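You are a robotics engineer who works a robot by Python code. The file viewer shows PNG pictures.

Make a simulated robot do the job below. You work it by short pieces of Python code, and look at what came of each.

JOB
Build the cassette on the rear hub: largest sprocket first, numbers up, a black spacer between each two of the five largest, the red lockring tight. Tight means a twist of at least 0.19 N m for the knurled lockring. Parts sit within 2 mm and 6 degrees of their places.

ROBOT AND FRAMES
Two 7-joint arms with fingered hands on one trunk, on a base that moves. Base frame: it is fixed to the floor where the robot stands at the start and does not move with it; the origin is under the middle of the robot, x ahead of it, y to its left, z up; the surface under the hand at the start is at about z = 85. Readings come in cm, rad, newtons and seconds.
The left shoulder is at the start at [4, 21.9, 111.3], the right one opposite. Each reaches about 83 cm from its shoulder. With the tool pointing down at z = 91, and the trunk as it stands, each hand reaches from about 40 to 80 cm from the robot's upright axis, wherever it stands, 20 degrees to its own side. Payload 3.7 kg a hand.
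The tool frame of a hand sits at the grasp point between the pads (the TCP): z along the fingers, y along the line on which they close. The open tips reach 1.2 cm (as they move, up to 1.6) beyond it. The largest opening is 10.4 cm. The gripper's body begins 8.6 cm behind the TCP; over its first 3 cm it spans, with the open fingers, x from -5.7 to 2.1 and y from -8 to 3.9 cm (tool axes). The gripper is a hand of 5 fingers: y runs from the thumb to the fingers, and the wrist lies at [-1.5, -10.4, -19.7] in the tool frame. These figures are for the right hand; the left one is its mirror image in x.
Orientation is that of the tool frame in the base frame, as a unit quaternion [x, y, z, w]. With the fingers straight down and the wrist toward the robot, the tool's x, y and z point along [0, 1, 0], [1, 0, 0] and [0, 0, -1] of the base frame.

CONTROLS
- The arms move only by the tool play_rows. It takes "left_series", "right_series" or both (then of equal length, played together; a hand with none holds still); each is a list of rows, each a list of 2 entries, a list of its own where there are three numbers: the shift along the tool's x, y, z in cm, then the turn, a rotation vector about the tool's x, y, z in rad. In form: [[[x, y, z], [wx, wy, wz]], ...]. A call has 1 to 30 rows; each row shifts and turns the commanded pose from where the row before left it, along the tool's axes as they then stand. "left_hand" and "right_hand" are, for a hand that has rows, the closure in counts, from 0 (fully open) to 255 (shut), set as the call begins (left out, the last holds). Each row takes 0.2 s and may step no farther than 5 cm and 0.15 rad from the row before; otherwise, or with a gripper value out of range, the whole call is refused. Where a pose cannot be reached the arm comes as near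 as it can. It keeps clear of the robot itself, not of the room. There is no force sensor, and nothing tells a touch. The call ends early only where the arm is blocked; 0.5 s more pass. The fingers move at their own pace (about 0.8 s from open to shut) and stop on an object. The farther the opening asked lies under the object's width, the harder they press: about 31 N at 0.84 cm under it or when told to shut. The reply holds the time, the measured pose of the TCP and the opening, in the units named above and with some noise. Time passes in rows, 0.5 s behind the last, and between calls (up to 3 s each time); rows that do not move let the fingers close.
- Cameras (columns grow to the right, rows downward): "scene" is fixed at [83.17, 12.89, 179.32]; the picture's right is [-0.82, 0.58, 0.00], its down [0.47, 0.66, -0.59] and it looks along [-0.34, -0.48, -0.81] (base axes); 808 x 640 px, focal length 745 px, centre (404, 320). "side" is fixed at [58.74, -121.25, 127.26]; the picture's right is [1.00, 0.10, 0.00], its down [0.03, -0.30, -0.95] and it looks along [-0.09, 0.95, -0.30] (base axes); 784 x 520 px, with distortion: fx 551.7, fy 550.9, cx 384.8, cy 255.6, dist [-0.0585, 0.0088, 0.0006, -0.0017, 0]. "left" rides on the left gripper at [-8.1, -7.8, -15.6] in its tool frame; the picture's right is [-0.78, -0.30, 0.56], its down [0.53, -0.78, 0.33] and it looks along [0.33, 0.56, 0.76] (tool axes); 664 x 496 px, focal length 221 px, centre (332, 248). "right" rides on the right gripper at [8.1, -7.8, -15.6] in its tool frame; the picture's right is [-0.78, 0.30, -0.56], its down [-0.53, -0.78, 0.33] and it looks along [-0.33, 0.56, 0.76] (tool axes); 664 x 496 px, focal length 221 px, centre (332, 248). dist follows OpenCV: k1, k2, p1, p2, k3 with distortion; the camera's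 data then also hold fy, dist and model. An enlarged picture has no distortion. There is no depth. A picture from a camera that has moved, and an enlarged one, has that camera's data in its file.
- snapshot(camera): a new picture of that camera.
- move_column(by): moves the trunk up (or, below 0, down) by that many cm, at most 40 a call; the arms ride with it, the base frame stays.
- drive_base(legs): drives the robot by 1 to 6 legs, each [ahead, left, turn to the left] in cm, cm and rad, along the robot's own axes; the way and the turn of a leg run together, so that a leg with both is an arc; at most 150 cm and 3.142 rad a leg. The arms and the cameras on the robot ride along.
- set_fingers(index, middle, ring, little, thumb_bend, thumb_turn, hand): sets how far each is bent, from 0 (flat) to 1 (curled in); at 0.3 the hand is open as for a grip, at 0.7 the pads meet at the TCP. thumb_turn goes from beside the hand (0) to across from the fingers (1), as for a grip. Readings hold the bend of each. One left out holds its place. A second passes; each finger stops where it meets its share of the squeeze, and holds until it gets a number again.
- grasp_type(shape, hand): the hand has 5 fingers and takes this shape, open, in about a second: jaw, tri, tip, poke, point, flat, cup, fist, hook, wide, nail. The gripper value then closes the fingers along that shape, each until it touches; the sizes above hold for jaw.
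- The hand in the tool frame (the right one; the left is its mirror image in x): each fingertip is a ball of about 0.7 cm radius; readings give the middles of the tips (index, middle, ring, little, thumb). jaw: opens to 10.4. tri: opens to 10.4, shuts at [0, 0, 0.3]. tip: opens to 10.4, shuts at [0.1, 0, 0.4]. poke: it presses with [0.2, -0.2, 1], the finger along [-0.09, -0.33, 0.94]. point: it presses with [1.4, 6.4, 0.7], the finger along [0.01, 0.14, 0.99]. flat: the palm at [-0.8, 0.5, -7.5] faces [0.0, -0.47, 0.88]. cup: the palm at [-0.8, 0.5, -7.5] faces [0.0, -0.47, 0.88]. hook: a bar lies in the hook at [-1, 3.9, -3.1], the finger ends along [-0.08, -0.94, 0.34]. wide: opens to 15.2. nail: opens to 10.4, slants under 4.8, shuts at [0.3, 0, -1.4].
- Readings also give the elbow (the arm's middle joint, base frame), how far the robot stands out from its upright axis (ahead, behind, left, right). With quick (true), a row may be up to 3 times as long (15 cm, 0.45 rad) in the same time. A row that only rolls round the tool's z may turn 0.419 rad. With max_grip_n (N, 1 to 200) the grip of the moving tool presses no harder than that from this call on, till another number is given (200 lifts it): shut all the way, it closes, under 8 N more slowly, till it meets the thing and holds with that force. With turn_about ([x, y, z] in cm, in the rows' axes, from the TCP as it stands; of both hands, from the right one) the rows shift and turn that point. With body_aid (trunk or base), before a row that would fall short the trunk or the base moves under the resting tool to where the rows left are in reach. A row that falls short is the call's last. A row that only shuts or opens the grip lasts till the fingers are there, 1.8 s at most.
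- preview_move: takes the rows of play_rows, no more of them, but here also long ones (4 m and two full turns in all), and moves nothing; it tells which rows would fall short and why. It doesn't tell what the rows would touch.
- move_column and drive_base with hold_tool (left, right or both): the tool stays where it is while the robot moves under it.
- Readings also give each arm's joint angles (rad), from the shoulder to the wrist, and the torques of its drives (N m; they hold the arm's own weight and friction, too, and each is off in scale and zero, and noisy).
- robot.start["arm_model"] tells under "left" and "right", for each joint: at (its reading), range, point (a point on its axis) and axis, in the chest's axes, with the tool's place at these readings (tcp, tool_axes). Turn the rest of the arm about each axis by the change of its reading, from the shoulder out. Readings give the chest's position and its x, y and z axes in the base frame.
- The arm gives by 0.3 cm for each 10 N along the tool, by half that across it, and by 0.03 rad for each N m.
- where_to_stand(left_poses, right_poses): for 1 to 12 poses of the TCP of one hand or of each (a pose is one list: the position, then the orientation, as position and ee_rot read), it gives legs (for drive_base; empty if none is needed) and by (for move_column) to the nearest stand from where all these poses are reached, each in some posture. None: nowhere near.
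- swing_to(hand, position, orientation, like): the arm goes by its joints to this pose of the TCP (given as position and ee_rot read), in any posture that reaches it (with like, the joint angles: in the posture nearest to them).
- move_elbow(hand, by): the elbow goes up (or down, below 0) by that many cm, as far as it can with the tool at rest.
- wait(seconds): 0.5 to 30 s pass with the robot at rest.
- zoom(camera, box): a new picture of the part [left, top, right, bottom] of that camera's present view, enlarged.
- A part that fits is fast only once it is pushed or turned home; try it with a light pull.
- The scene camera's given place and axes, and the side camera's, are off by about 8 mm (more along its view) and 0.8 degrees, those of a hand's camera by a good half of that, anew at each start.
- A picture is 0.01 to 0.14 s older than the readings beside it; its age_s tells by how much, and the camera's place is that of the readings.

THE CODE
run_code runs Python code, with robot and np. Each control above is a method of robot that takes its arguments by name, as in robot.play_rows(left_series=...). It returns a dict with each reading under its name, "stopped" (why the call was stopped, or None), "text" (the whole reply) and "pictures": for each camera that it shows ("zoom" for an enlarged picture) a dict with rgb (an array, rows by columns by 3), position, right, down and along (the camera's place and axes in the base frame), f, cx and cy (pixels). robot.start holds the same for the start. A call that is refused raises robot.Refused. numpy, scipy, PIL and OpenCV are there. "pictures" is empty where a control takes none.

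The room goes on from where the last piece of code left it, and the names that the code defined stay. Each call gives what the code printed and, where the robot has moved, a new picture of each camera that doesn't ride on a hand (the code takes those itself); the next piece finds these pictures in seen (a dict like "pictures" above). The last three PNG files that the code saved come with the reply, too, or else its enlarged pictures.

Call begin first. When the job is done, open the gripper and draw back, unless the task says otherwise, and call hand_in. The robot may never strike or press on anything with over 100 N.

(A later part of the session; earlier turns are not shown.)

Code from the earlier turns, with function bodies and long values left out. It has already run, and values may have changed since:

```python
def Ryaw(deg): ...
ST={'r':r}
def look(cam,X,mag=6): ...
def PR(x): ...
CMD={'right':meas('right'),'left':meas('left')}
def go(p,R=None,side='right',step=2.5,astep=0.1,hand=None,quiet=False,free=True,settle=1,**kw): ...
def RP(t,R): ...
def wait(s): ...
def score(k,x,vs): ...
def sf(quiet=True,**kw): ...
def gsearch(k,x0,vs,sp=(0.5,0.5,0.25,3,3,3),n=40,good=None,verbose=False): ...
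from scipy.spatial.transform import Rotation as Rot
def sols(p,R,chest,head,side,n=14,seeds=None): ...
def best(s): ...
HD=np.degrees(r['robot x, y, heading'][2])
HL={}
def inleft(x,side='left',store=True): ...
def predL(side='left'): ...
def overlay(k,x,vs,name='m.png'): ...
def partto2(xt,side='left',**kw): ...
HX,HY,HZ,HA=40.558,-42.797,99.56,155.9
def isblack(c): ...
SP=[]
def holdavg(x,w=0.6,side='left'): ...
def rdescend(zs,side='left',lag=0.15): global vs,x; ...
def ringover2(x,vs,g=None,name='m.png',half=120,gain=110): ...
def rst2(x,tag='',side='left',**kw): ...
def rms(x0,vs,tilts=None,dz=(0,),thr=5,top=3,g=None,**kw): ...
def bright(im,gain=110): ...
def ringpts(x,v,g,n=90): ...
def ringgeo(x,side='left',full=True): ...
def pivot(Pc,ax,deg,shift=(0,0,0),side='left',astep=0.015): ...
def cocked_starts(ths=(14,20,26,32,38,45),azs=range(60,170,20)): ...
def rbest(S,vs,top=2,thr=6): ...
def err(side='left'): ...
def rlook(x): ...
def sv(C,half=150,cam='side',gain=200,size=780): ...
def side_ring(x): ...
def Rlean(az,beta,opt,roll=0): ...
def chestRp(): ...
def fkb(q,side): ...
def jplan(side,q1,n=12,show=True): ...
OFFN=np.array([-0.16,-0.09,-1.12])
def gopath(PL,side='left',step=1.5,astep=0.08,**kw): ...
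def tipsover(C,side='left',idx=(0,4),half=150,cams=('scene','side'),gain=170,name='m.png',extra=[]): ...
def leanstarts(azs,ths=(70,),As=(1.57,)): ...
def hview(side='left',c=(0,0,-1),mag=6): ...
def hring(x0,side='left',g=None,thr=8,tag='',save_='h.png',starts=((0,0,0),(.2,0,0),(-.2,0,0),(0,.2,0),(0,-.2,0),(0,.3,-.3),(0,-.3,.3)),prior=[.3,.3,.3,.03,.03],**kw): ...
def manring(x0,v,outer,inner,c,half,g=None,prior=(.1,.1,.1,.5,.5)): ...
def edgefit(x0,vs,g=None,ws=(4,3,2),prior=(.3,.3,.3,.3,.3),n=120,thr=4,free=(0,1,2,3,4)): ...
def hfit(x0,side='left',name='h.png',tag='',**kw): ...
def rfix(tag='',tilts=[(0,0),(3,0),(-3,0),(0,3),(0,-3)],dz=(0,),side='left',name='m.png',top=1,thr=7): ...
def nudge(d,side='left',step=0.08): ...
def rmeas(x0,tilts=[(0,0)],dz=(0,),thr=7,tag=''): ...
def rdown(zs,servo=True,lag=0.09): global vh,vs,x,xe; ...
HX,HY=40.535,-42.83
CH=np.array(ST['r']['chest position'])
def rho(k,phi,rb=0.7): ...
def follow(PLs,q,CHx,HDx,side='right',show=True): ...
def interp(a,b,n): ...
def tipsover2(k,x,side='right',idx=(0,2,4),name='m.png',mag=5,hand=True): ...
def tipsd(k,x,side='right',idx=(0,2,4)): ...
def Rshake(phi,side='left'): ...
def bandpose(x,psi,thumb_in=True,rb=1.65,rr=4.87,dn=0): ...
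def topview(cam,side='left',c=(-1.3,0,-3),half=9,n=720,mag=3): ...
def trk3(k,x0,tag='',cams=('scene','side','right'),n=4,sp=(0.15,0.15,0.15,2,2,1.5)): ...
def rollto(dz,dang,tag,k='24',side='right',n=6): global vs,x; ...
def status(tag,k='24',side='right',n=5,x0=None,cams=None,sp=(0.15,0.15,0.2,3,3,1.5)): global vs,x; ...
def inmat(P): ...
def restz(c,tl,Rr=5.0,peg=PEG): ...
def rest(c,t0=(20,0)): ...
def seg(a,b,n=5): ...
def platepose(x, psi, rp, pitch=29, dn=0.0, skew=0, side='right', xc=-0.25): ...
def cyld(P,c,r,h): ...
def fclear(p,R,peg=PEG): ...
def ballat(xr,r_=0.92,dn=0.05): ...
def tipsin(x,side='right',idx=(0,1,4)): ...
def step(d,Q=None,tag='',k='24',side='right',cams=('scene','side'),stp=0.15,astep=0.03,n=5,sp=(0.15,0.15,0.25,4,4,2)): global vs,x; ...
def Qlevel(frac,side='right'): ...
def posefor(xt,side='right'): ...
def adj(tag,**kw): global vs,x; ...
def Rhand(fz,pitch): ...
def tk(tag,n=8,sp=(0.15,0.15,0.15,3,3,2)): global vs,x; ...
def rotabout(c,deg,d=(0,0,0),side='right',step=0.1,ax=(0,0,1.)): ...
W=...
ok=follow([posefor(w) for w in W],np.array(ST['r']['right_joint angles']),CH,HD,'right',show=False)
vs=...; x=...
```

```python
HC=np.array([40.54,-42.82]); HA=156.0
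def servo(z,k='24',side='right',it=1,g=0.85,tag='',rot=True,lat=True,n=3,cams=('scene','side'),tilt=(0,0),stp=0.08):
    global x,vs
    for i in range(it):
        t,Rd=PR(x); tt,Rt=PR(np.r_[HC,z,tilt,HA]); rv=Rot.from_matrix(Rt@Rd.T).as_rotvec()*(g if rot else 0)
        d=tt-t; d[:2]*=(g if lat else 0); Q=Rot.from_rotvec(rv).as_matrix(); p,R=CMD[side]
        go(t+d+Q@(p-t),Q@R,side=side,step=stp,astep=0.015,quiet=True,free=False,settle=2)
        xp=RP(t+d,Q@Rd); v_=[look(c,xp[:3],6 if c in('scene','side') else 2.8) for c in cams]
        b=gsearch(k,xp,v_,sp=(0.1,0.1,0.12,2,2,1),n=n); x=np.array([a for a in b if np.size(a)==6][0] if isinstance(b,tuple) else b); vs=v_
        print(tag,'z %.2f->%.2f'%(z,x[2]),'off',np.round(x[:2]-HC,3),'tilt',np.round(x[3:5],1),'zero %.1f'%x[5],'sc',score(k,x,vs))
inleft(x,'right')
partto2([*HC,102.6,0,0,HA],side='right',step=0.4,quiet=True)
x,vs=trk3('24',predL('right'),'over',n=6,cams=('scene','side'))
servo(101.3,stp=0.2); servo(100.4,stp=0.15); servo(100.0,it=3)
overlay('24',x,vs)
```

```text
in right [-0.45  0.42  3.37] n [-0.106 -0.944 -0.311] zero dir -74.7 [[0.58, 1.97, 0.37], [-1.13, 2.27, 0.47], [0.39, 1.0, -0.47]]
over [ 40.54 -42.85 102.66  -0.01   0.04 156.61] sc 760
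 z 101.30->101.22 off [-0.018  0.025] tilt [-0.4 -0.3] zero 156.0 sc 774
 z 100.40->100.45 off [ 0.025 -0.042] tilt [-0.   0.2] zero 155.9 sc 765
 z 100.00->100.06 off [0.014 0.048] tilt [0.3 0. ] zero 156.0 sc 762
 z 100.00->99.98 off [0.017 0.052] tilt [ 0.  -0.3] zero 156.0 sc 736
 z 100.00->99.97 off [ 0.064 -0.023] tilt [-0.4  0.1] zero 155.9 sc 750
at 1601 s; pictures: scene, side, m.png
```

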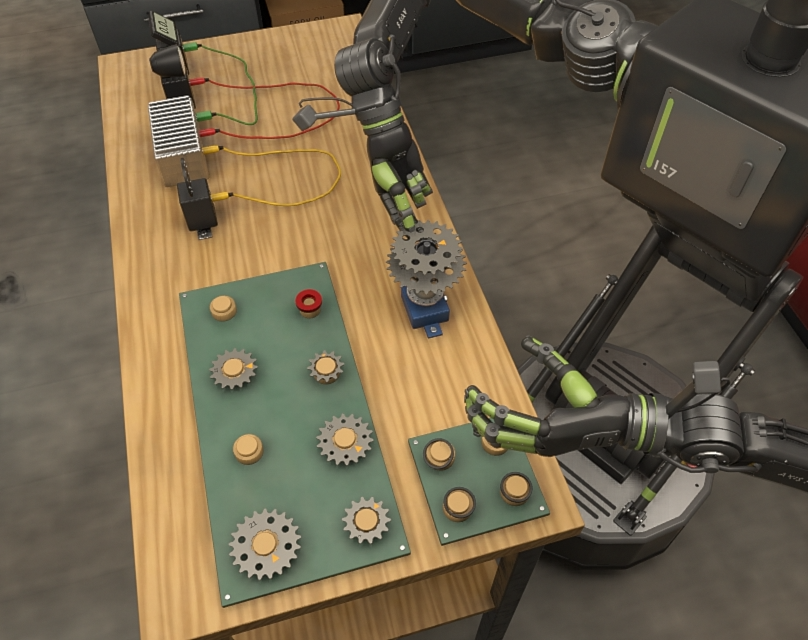

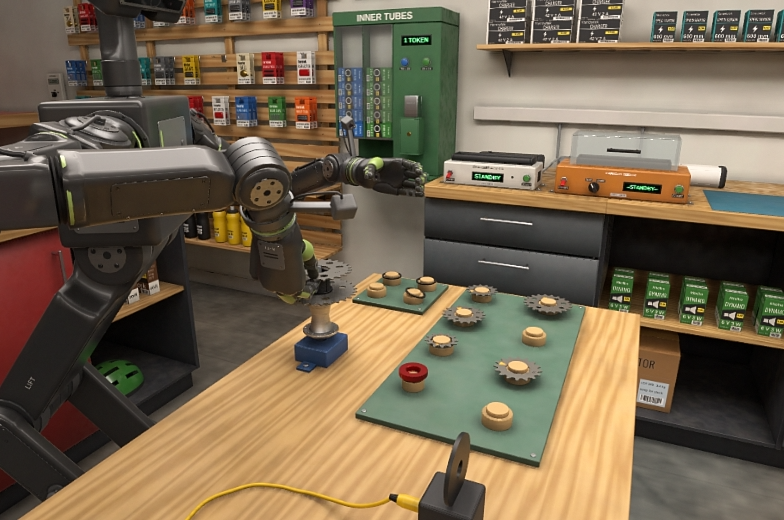

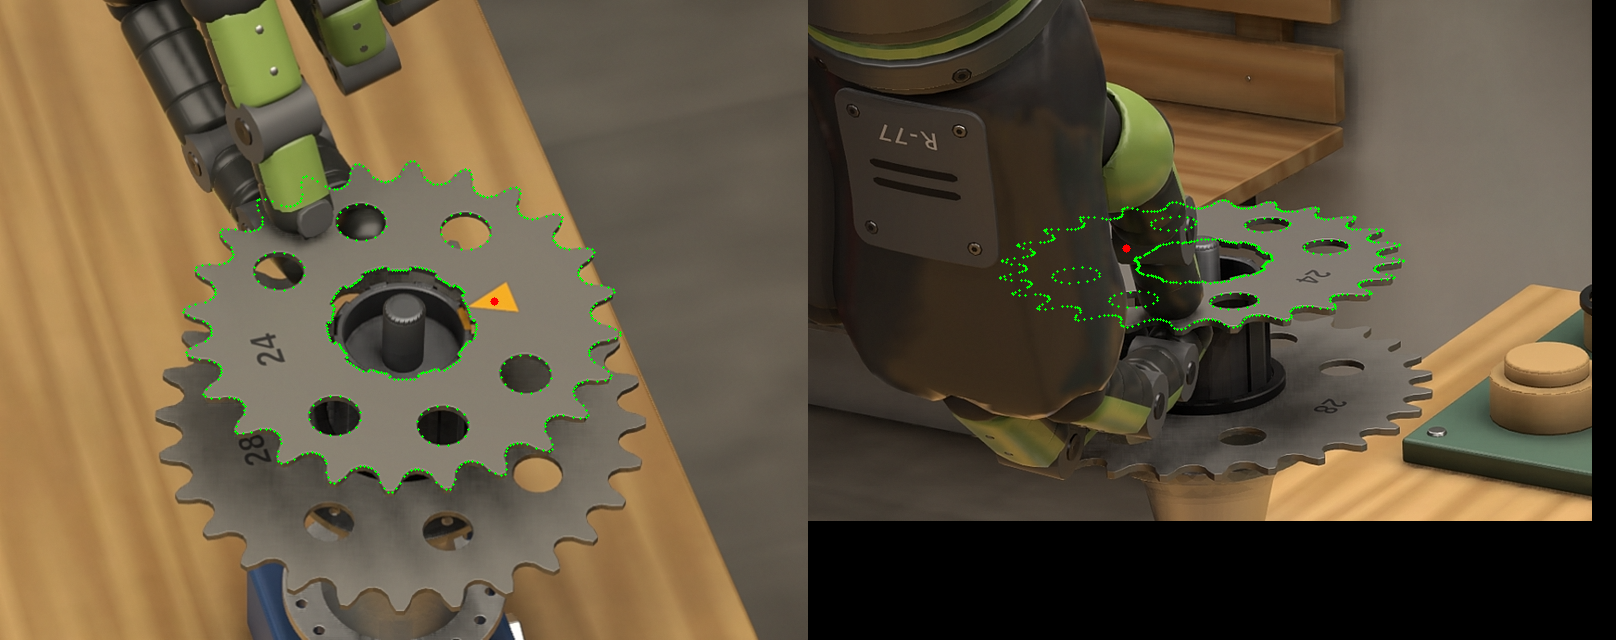

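```python
for i in range(5):
    servo(99.88,rot=False,g=0.7)
    if np.linalg.norm(x[:2]-HC)<0.025: break
for z in (99.76,99.64,99.52):
    servo(z,rot=False,g=0.5)
    if x[2]-z>0.08 or np.abs(x[3:5]).max()>1.5: print('STOP'); break
tipsin(x)
overlay('24',x,vs)
```

```text
z 99.88->99.90 off [-0.084 -0.076] tilt [-0.4  0.1] zero 156.0 sc 770
 z 99.88->99.87 off [0.069 0.04 ] tilt [-0.4  0.1] zero 155.9 sc 769
 z 99.88->99.84 off [-0.078 -0.009] tilt [-0.5  0.1] zero 156.0 sc 772
 z 99.88->99.89 off [-0.02  -0.029] tilt [-0.5  0.2] zero 156.0 sc 772
 z 99.88->99.84 off [0.047 0.085] tilt [-0.5  0.1] zero 156.0 sc 763
 z 99.76->99.76 off [-0.038  0.006] tilt [-0.5  0.1] zero 156.0 sc 763
 z 99.64->99.70 off [ 0.041 -0.015] tilt [-0.4  0.1] zero 156.0 sc 746
 z 99.52->99.61 off [ 0.006 -0.012] tilt [2.1 0.4] zero 156.2 sc 745
STOP
     r [3.5  3.39 3.91] n [-0.56 -0.71  0.66] z [ 98.83  98.7  100.03] [[0.58, 1.97, 0.37], [-1.13, 2.27, 0.47], [0.39, 1.0, -0.47]]
at 1608 s; pictures: scene, side, m.png
```

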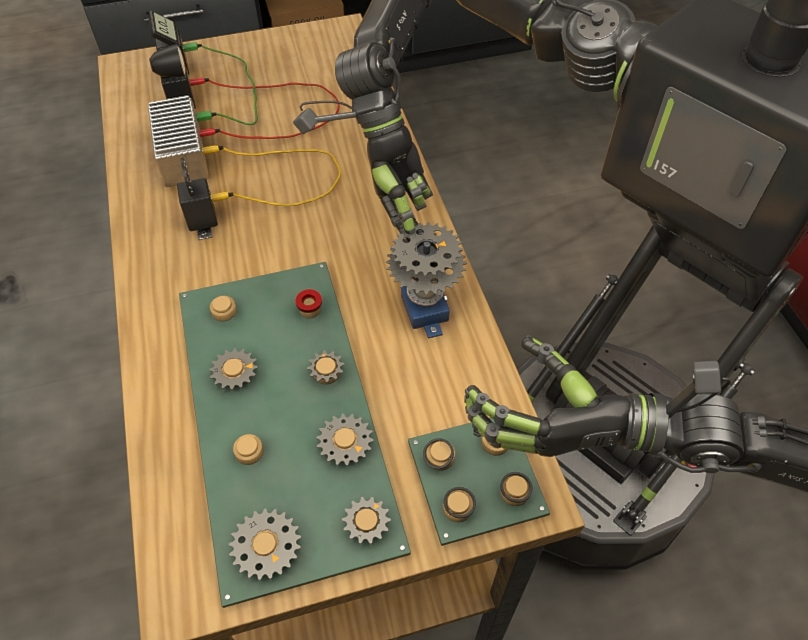

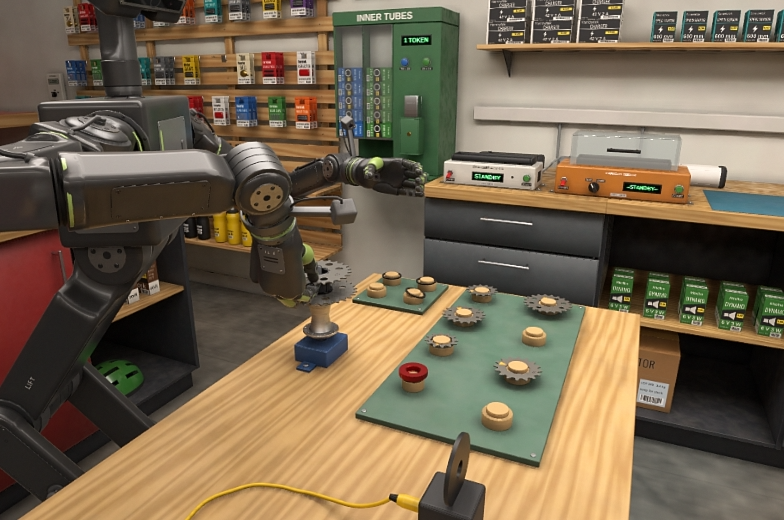

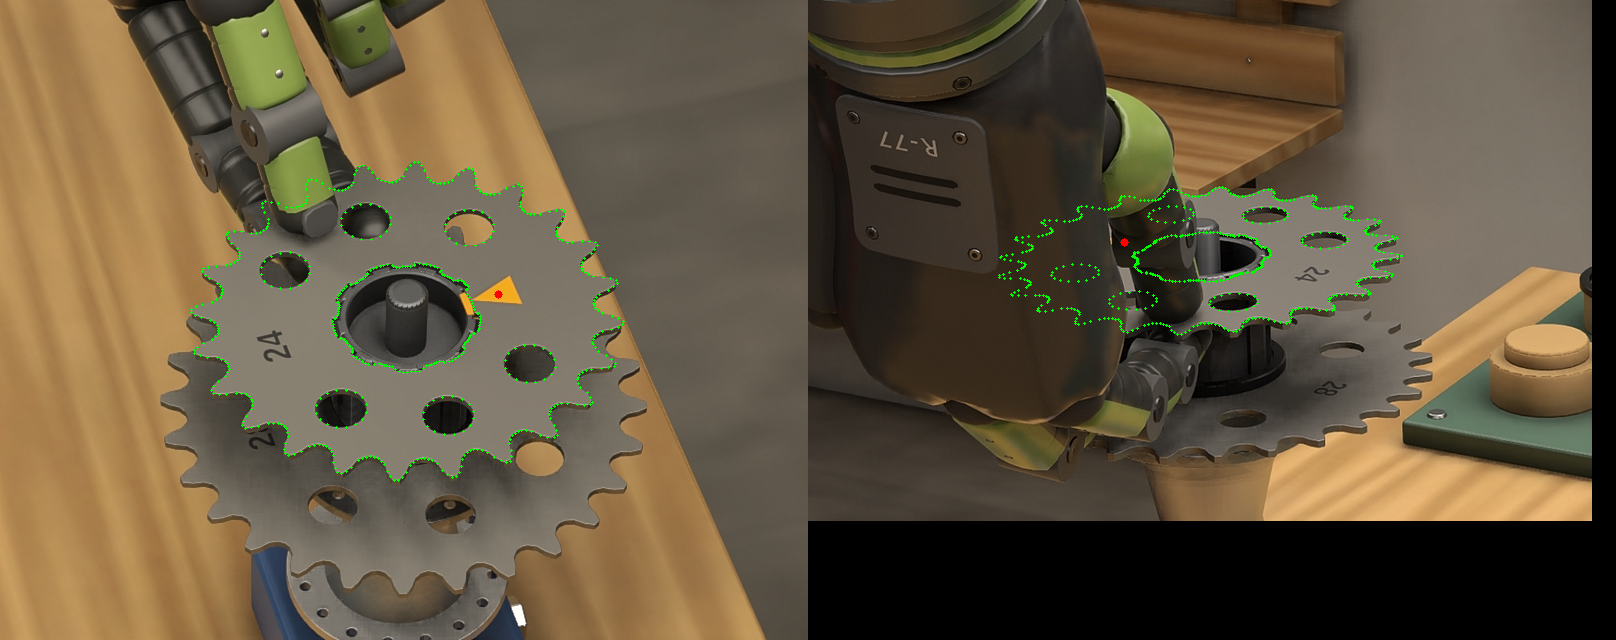

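```python
def mv(d,tag='',k='24',side='right',stp=0.05,n=4,cams=('scene','side')):
    global x,vs
    nudge(d,side,step=stp); xp=x.copy(); xp[:3]+=d
    vs=[look(c,xp[:3],6 if c in('scene','side') else 2.8) for c in cams]
    b=gsearch(k,xp,vs,sp=(0.06,0.06,0.12,2.5,2.5,1),n=n); x=np.array([a for a in b if np.size(a)==6][0] if isinstance(b,tuple) else b)
    print(tag,np.round(d,2),'z %.2f'%x[2],'off',np.round(x[:2]-HC,3),'tilt',np.round(x[3:5],1),'zero %.1f'%x[5],'sc',score(k,x,vs))
for i in range(2):
    mv([0,0.04,0])
    if x[3]<0.6: break
overlay('24',x,vs)
```

```text
[0.   0.04 0.  ] z 99.45 off [0.001 0.013] tilt [0.7 0.1] zero 156.0 sc 740
 [0.   0.04 0.  ] z 99.45 off [0.    0.032] tilt [0.1 0.2] zero 155.6 sc 696
at 1610 s; pictures: scene, side, m.png
```

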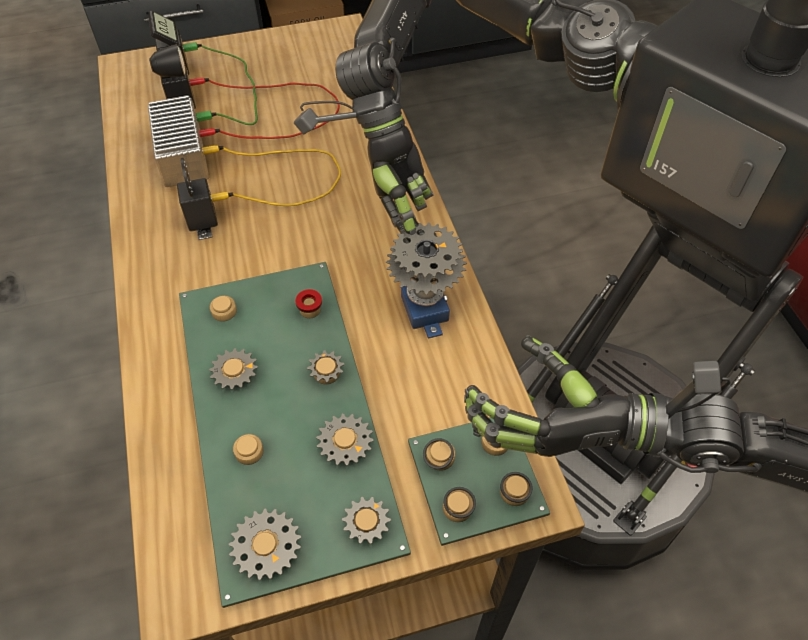

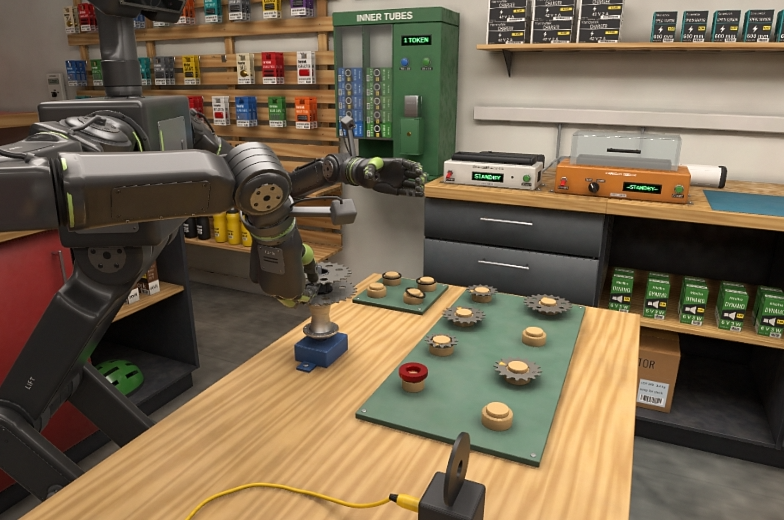

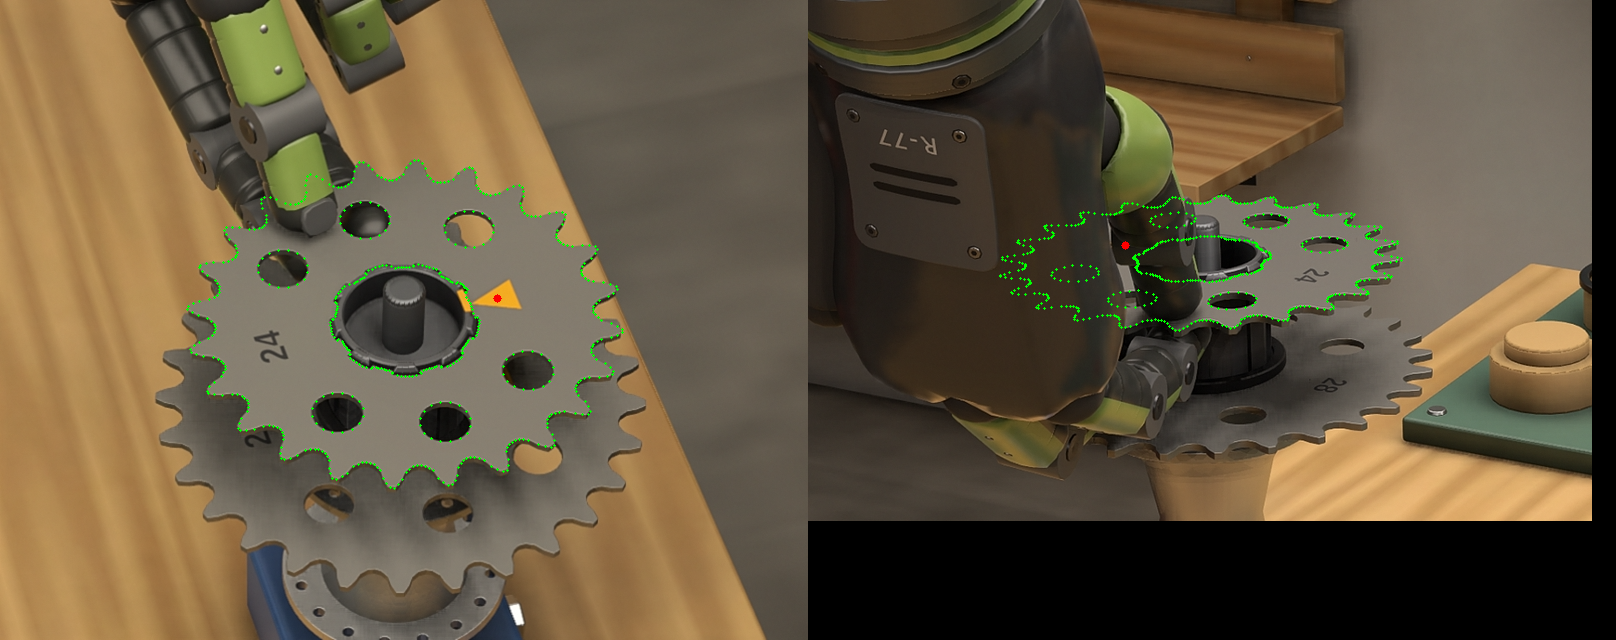

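```python
mv([0,-0.03,-0.12]); tipsin(x)
mv([0,0,-0.1]); tipsin(x)
sf(thumb_bend=0.70)
xg=x.copy(); xg[2]-=0.3; xg[3]-=5
x,vs=trk3('24',xg,'open',n=14,cams=('scene','side'),sp=(0.08,0.08,0.25,4,4,1)); tipsin(x)
overlay('24',x,vs)
```

```text
[ 0.   -0.03 -0.12] z 99.43 off [0.003 0.04 ] tilt [0.6 0.1] zero 155.6 sc 704
     r [3.43 3.37 3.88] n [-0.59 -0.73  0.61] z [98.71 98.58 99.91] [[0.58, 1.97, 0.37], [-1.13, 2.27, 0.47], [0.39, 1.0, -0.47]]
 [ 0.   0.  -0.1] z 99.35 off [0.008 0.015] tilt [0.3 0.1] zero 156.0 sc 729
     r [3.4  3.31 3.85] n [-0.73 -0.97  0.47] z [98.51 98.28 99.71] [[0.58, 1.97, 0.37], [-1.09, 2.35, 0.53], [0.39, 1.0, -0.47]]
open [ 40.55 -42.8   98.99  -8.26   0.36 155.87] sc 723
     r [3.3  3.18 2.91] n [-0.88 -0.96  1.66] z [ 98.5   98.38 100.96] [[0.61, 2.0, 0.39], [-1.14, 2.27, 0.54], [0.08, -0.52, 0.29]]
at 1613 s; pictures: scene, side, m.png
```

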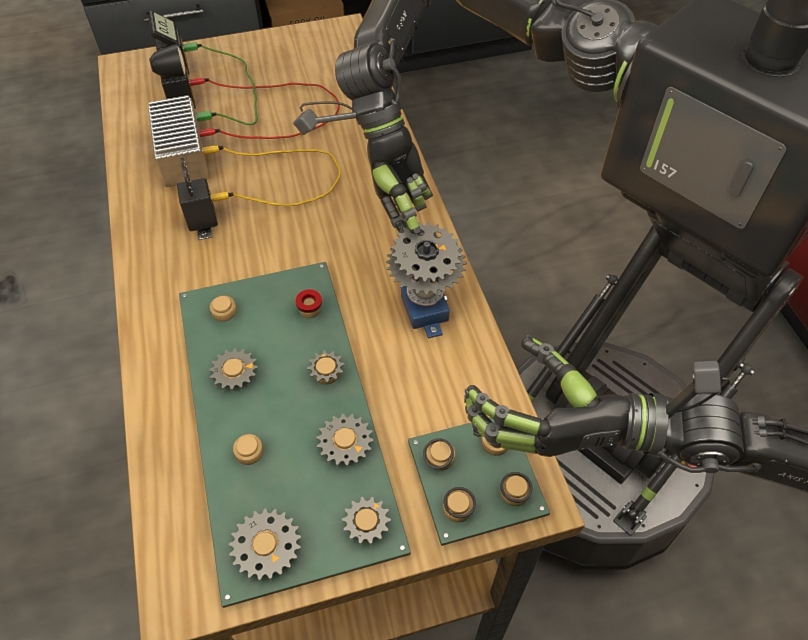

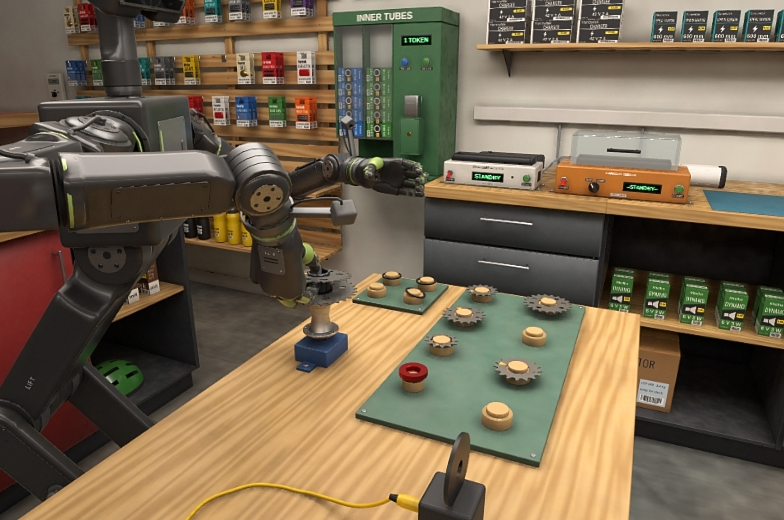

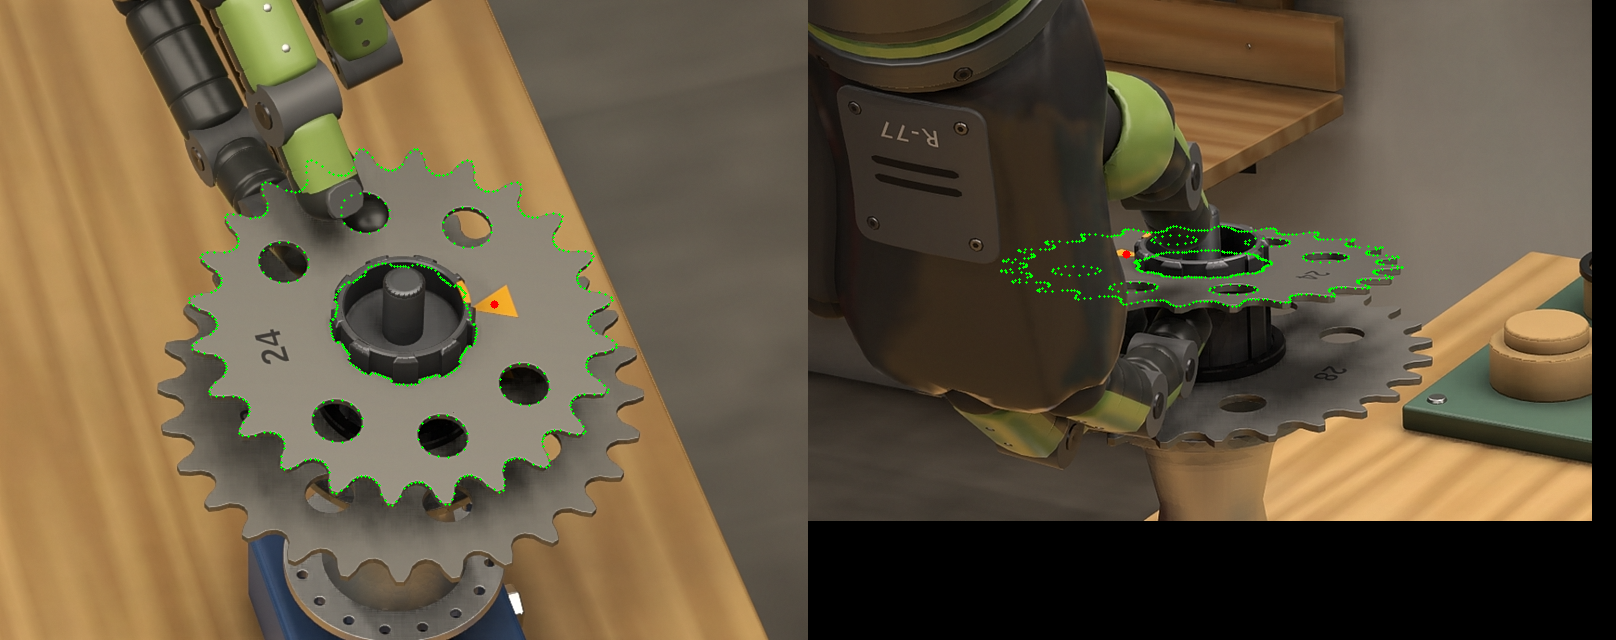

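```python
p,R=CMD['right']; fz=R[:,2].copy(); fz[2]=0; fz/=np.linalg.norm(fz)
go(p-3.2*fz+[0,0,0.05],R,step=0.5,quiet=True,free=False)
go(p-5.5*fz+[0,0,1.0],R,step=0.8,quiet=True)
vs=[look('scene',[*HC,97.5],6),look('side',[*HC,97.5],6)]
res=[]
for x0 in ([*HC,96.96,0,0,HA],[*HC,98.9,-8,0,HA],[*HC,98,-8,0,HA]):
    b=gsearch('24',np.array(x0),vs,sp=(0.05,0.05,0.2,2,2,1),n=5); xx=np.array([a for a in b if np.size(a)==6][0] if isinstance(b,tuple) else b); res.append((score('24',xx,vs),xx))
x=max(res,key=lambda t:t[0])[1]; print(np.round(x,2),[r[0] for r in res])
overlay('24',x,vs)
```

```text
[ 40.55 -42.8   97.94  -7.19   4.46 155.39] [np.int64(184), np.int64(147), np.int64(814)]
at 1617 s; pictures: scene, side, m.png
```

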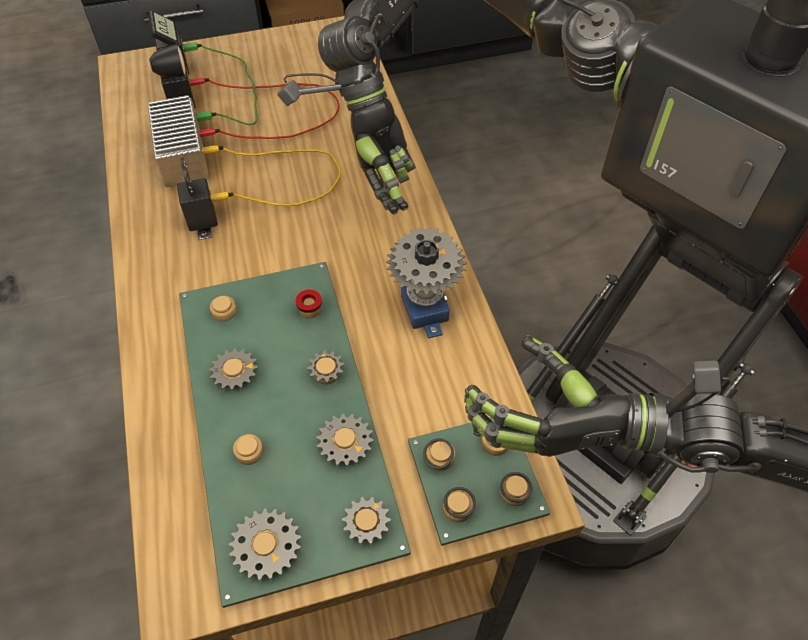

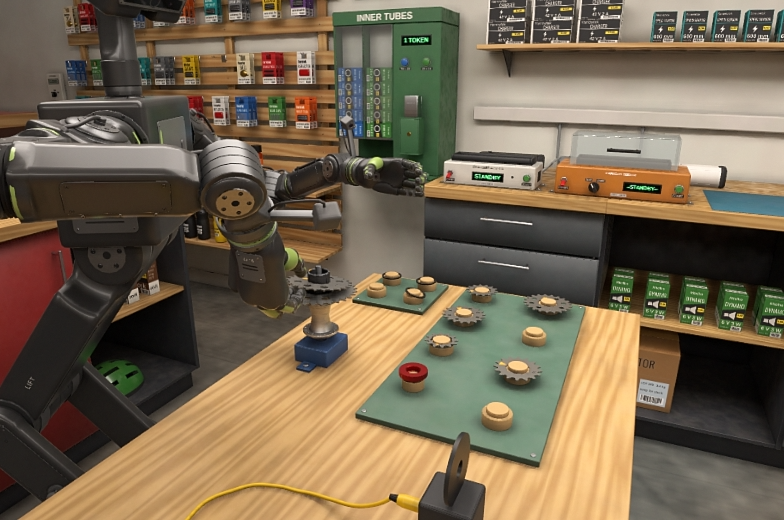

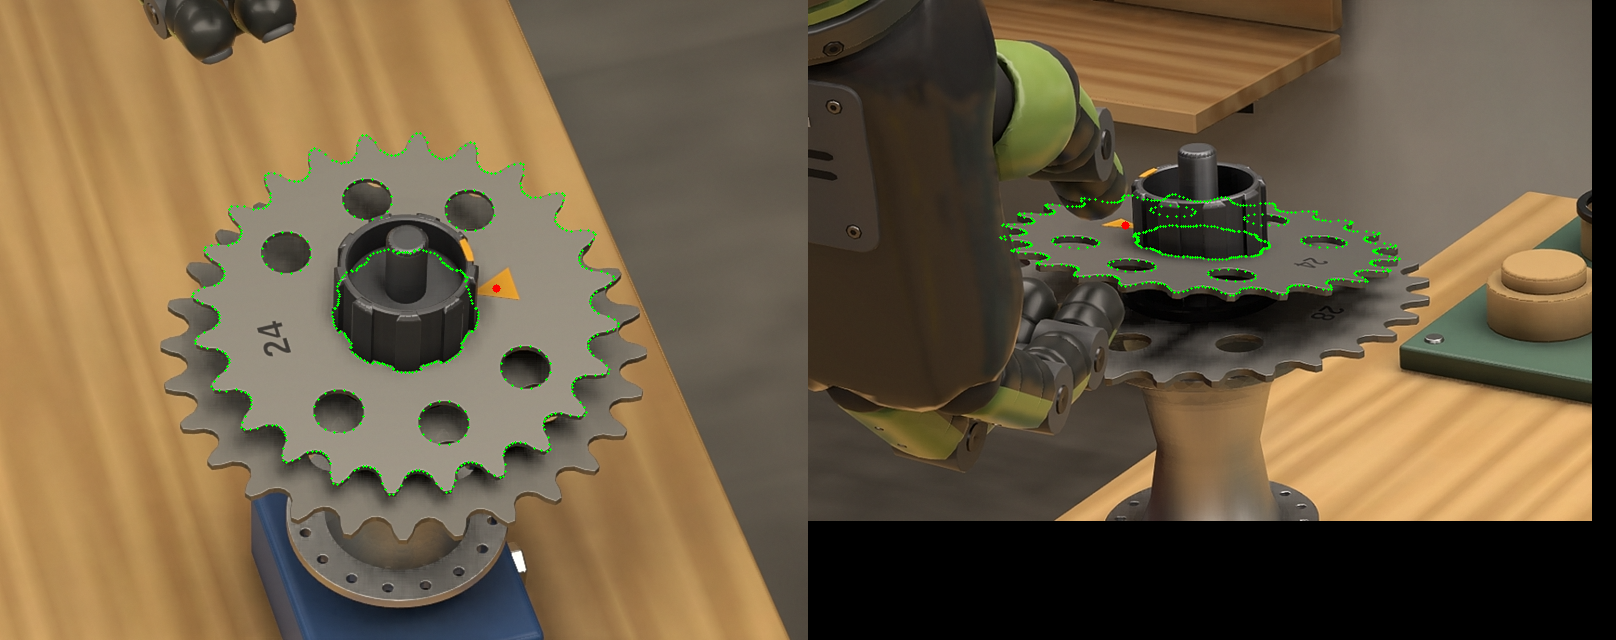

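```python
x24h=x.copy()
def tappose(az,r_,zb,pitch=55):
    e=np.array([np.cos(np.radians(az)),np.sin(np.radians(az)),0]); R=Rhand(-e,pitch); return np.r_[HC,zb]+r_*e-R@np.array([-0.25,2.25,0.4]),R
PLs=[tappose(255,8,101,30),tappose(245,4.0,101,55),tappose(245,4.0,98.0,55)]
ok=follow(PLs,np.array(ST['r']['right_joint angles']),CH,HD,'right')
if ok:
    go(CMD['right'][0]+[0,0,2],step=0.8,quiet=True)
    sf(index=0.585,middle=0.585,thumb_bend=0.4)
    go(*PLs[0],step=0.8,astep=0.06,quiet=True); go(*PLs[1],step=0.8,astep=0.06)
    go(*tappose(245,4.0,99.6),step=0.3,quiet=True); tipsin(x)
    tipsover2('24',x,idx=(0,1,4),hand=False)
```

```text
[ 38.9 -49.9 103.1] 0.27 [ 1.18  1.75 -1.04  2.24 -1.19  1.31 -0.64] [ 11. -78. 120.]
[ 39.8 -45.1 102.6] 0.04 [ 1.25  1.17 -0.91  2.26 -1.42  1.97  0.12] [ 27. -72. 114.]
[ 39.8 -45.1  99.6] 0.11 [ 1.18  1.2  -0.94  2.28 -1.5   1.89  0.09] [ 26. -73. 113.]
go right [ 39.758 -45.088 102.618] yaw -115.0 err [-0.01  0.07 -0.09] [ 0.25 -0.13  0.28] q [ 1.35  1.19 -1.02  2.26 -1.41  1.92  0.11]
     r [4.2  4.25 0.88] n [1.19 1.1  6.  ] z [ 99.62  99.57 103.66] [[0.62, 2.24, 0.4], [-1.12, 2.31, 0.42], [0.02, -4.69, 0.3]]
   tips r [4.2  4.25 0.88] gap off deg [ 3.4 -5.3 -3.8] n [1.19 1.1  6.  ]
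at 1624 s; pictures: scene, side, m.png
```

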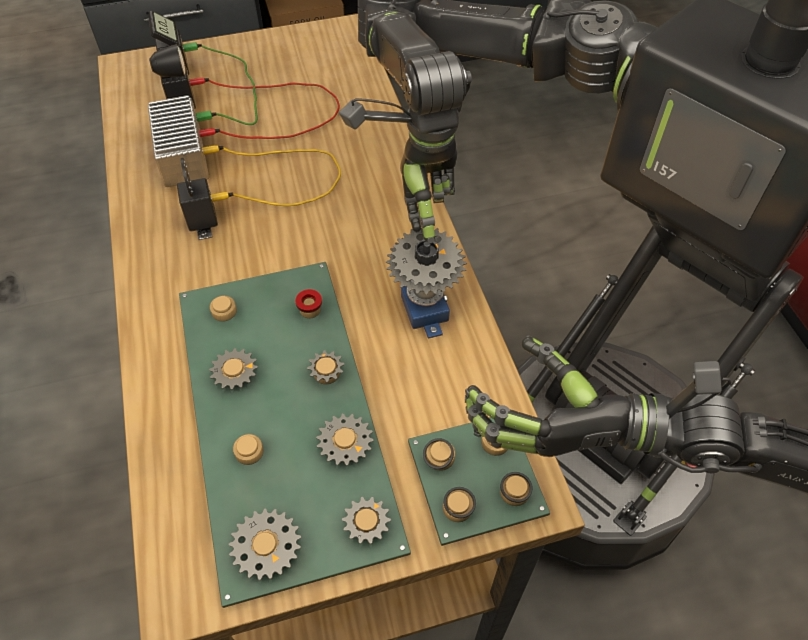

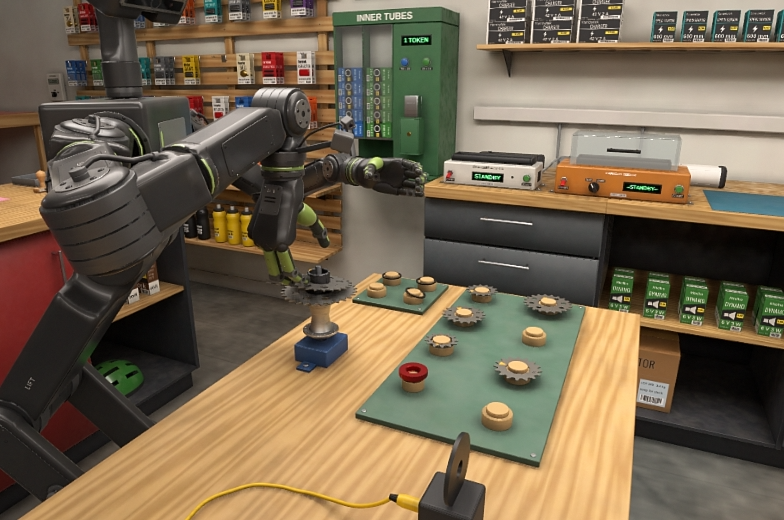

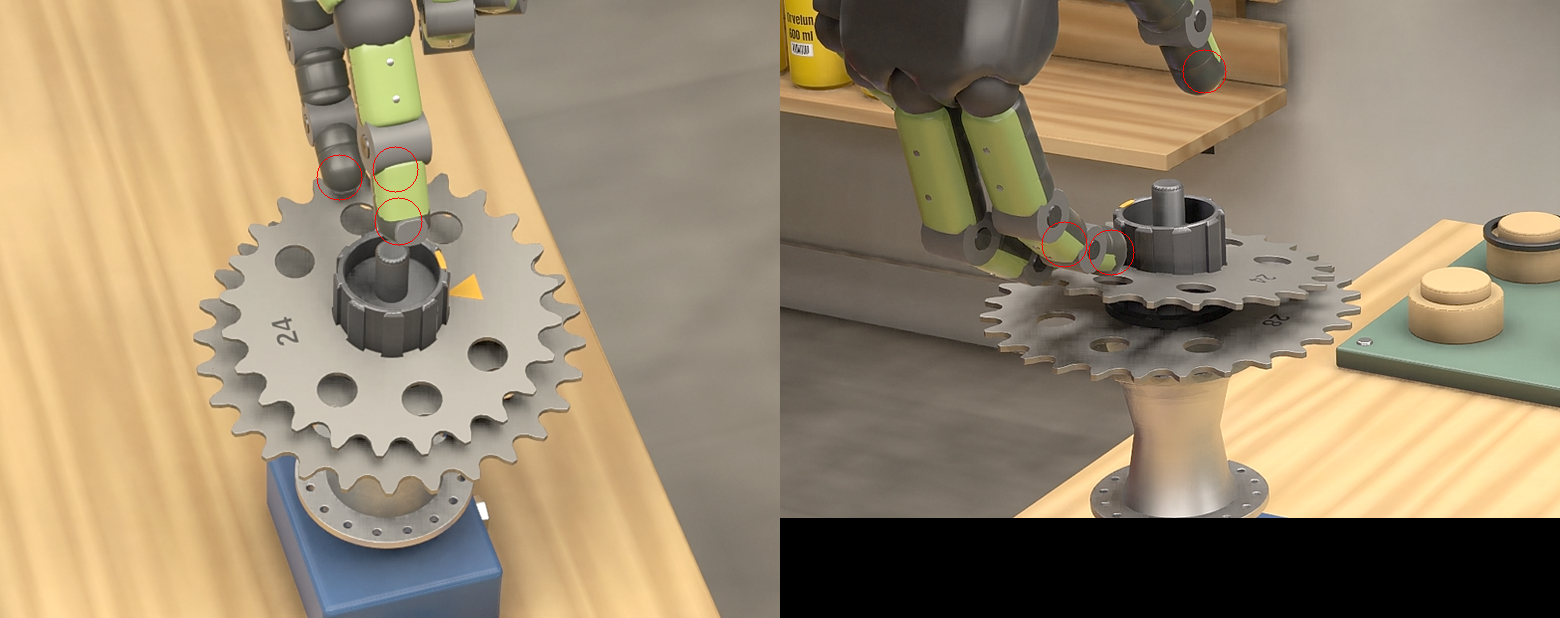

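```python
def onhub(k,cands,tag='',n=4):
    global x,vs
    vs=[look('scene',[*HC,cands[0][2]],6),look('side',[*HC,cands[0][2]],6)]; res=[]
    for x0 in cands:
        b=gsearch(k,np.array(x0,float),vs,sp=(0.04,0.04,0.15,2,2,1),n=n); xx=np.array([a for a in b if np.size(a)==6][0] if isinstance(b,tuple) else b); res.append((score(k,xx,vs),xx))
    sc,x=max(res,key=lambda t:t[0]); print(tag,np.round(x,2),'sc',sc); return x
for i in range(4):
    nudge([0,0,-0.25],'right',step=0.08)
    onhub('24',[[*HC,96.96,0,0,HA],x,np.r_[HC,x[2]-0.2,x[3:5]*0.5,HA]],'press%d'%i); tipsin(x)
    if x[2]<97.15: break
overlay('24',x,vs)
```

```text
press0 [ 40.55 -42.8   97.95  -7.2    4.49 155.37] sc 695
     r [4.36 4.43 0.7 ] n [0.99 0.9  5.8 ] z [ 99.45  99.4  103.49] [[0.62, 2.24, 0.4], [-1.12, 2.31, 0.42], [0.02, -4.69, 0.3]]
press1 [ 40.54 -42.83  97.03   0.05   0.02 155.62] sc 737
     r [4.22 4.27 1.53] n [2.16 2.11 6.2 ] z [ 99.1   99.05 103.14] [[0.62, 2.24, 0.4], [-1.12, 2.31, 0.42], [0.02, -4.69, 0.3]]
at 1627 s; pictures: scene, side, m.png
```

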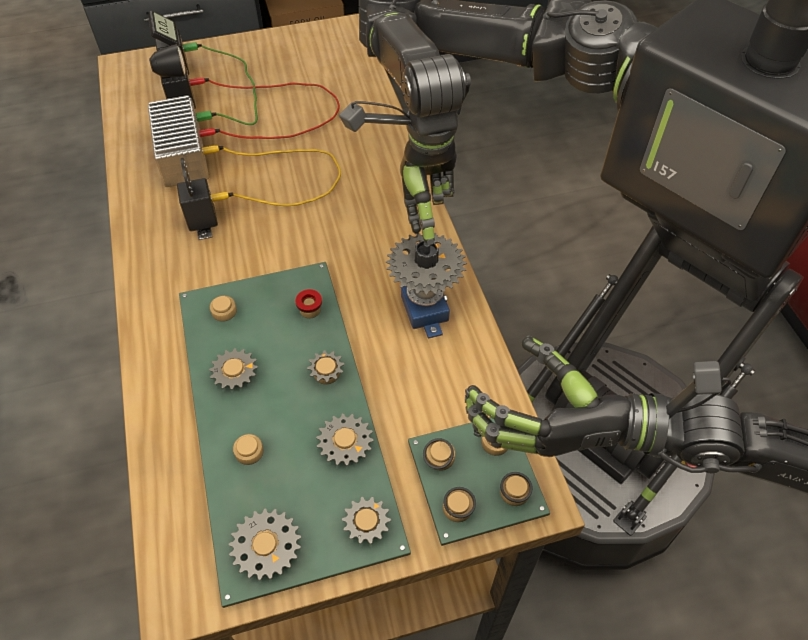

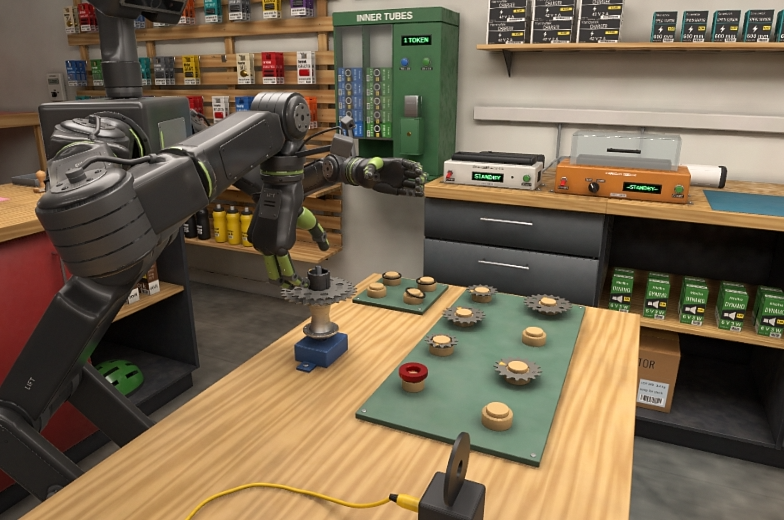

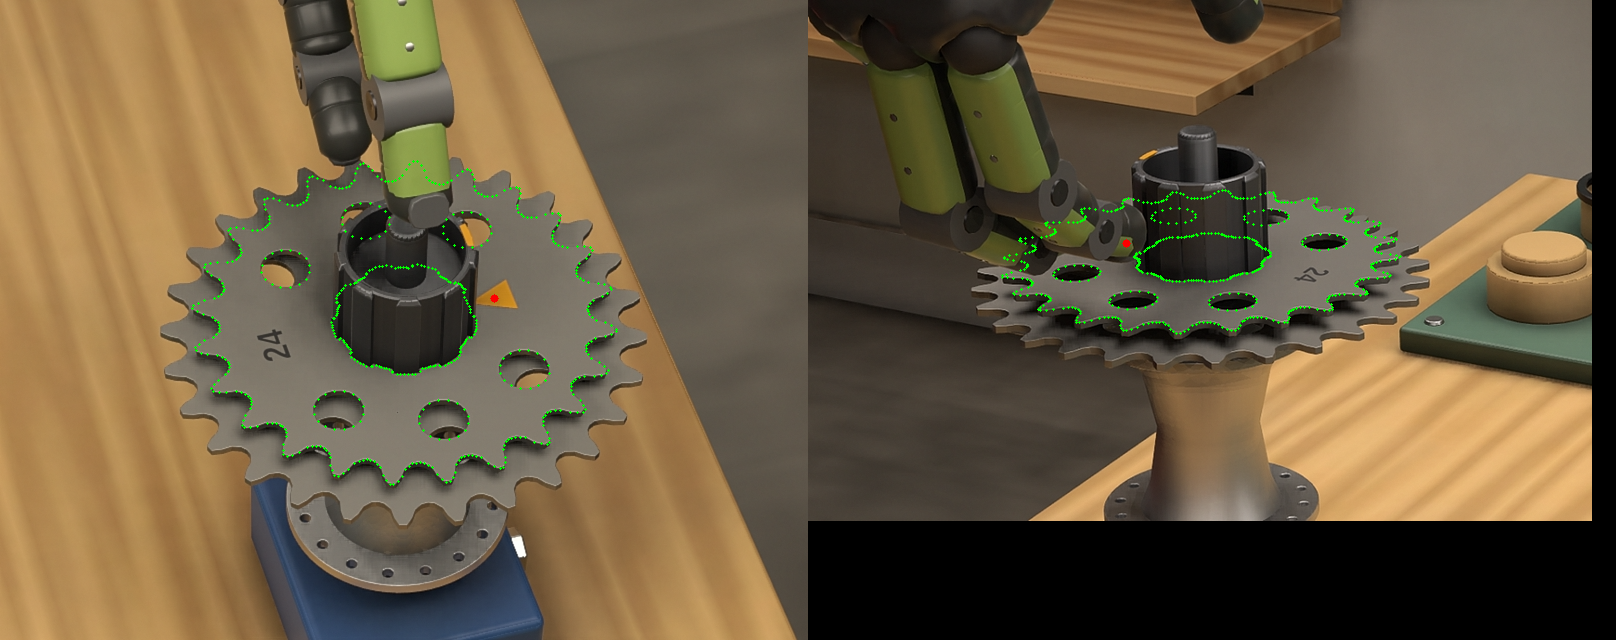

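```python
go(CMD['right'][0]+[0,-1,5],step=0.8,quiet=True)
PLs=[(np.array([52,-54,108.]),Rhand(np.array([np.cos(np.radians(50)),np.sin(np.radians(50)),0]),40)),(np.array([66,-58,108.]),Rhand(np.array([np.cos(np.radians(20)),np.sin(np.radians(20)),0]),45))]
ok=follow(PLs,np.array(ST['r']['right_joint angles']),CH,HD,'right')
if ok: gopath(PLs,'right',step=2.0,astep=0.08)
print(SP, OFFN)
for i in (2,3): print(i,[(y,best(sols([*SP[i][:2],86.7],Ryaw(y),CH,HD,'left',n=4,seeds=[[1.8,0.55,-1.46,1.99,1.26,-1.41,1.13]]))) for y in range(-110,30,20)])
A=CMD['left']; B=(np.array([49,-12,104.]),Ryaw(-30))
ok=follow(interp(A,B,5),np.array(ST['r']['left_joint angles']),CH,HD,'left')
```

```text
[ 52. -54. 108.] 0.26 [ 1.46  1.33 -1.07  1.81 -1.45  1.74 -0.19] [ 23. -75. 117.]
[ 66. -58. 108.] 0.18 [ 1.58  0.91 -1.15  1.12 -1.76  1.83  0.  ] [ 33. -66. 118.]
q [1.635, 0.918, -1.22, 1.127, -1.717, 1.808, 0.012] [32.65, -66.52, 118.93] [0.63, -25.67, 116.94]
   err [-0.06  0.    0.05] [-0.05  0.05  0.11] [[0.62, 2.24, 0.4], [-1.12, 2.31, 0.42], [0.02, -4.69, 0.3]]
[array([ 54.11 , -20.629,  87.852,   0.   ,   0.   ,   0.   ]), array([ 46.582, -17.998,  87.862,   0.   ,   0.   ,   0.   ]), array([ 56.375, -13.537,  87.859]), array([ 49.047, -10.941,  87.858,   0.   ,   0.   ,   0.   ])] [-0.16 -0.09 -1.12]
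2 [(-110, None), (-90, np.float64(0.59)), (-70, np.float64(0.74)), (-50, np.float64(0.82)), (-30, np.float64(0.83)), (-10, np.float64(0.79)), (10, np.float64(0.71))]
3 [(-110, np.float64(0.62)), (-90, np.float64(0.88)), (-70, np.float64(0.99)), (-50, np.float64(0.85)), (-30, np.float64(0.73)), (-10, np.float64(0.67)), (10, np.float64(0.67))]
[ 49.8 -15.2 108.8] 0.59 [ 1.04  0.84 -1.05  1.92  1.42 -0.41  1.17] [ 16.  22. 107.]
[ 49.6 -14.4 107.6] 0.64 [ 1.21  0.83 -1.13  1.87  1.52 -0.63  0.91] [ 18.  22. 110.]
[ 49.4 -13.6 106.4] 0.68 [ 1.35  0.78 -1.19  1.84  1.49 -0.85  0.75] [ 20.  22. 113.]
[ 49.2 -12.8 105.2] 0.69 [ 1.48  0.71 -1.27  1.82  1.41 -1.04  0.63] [ 22.  20. 115.]
[ 49. -12. 104.] 0.69 [ 1.58  0.62 -1.37  1.82  1.31 -1.21  0.53] [ 24.  18. 118.]
at 1633 s; pictures: scene, side
```

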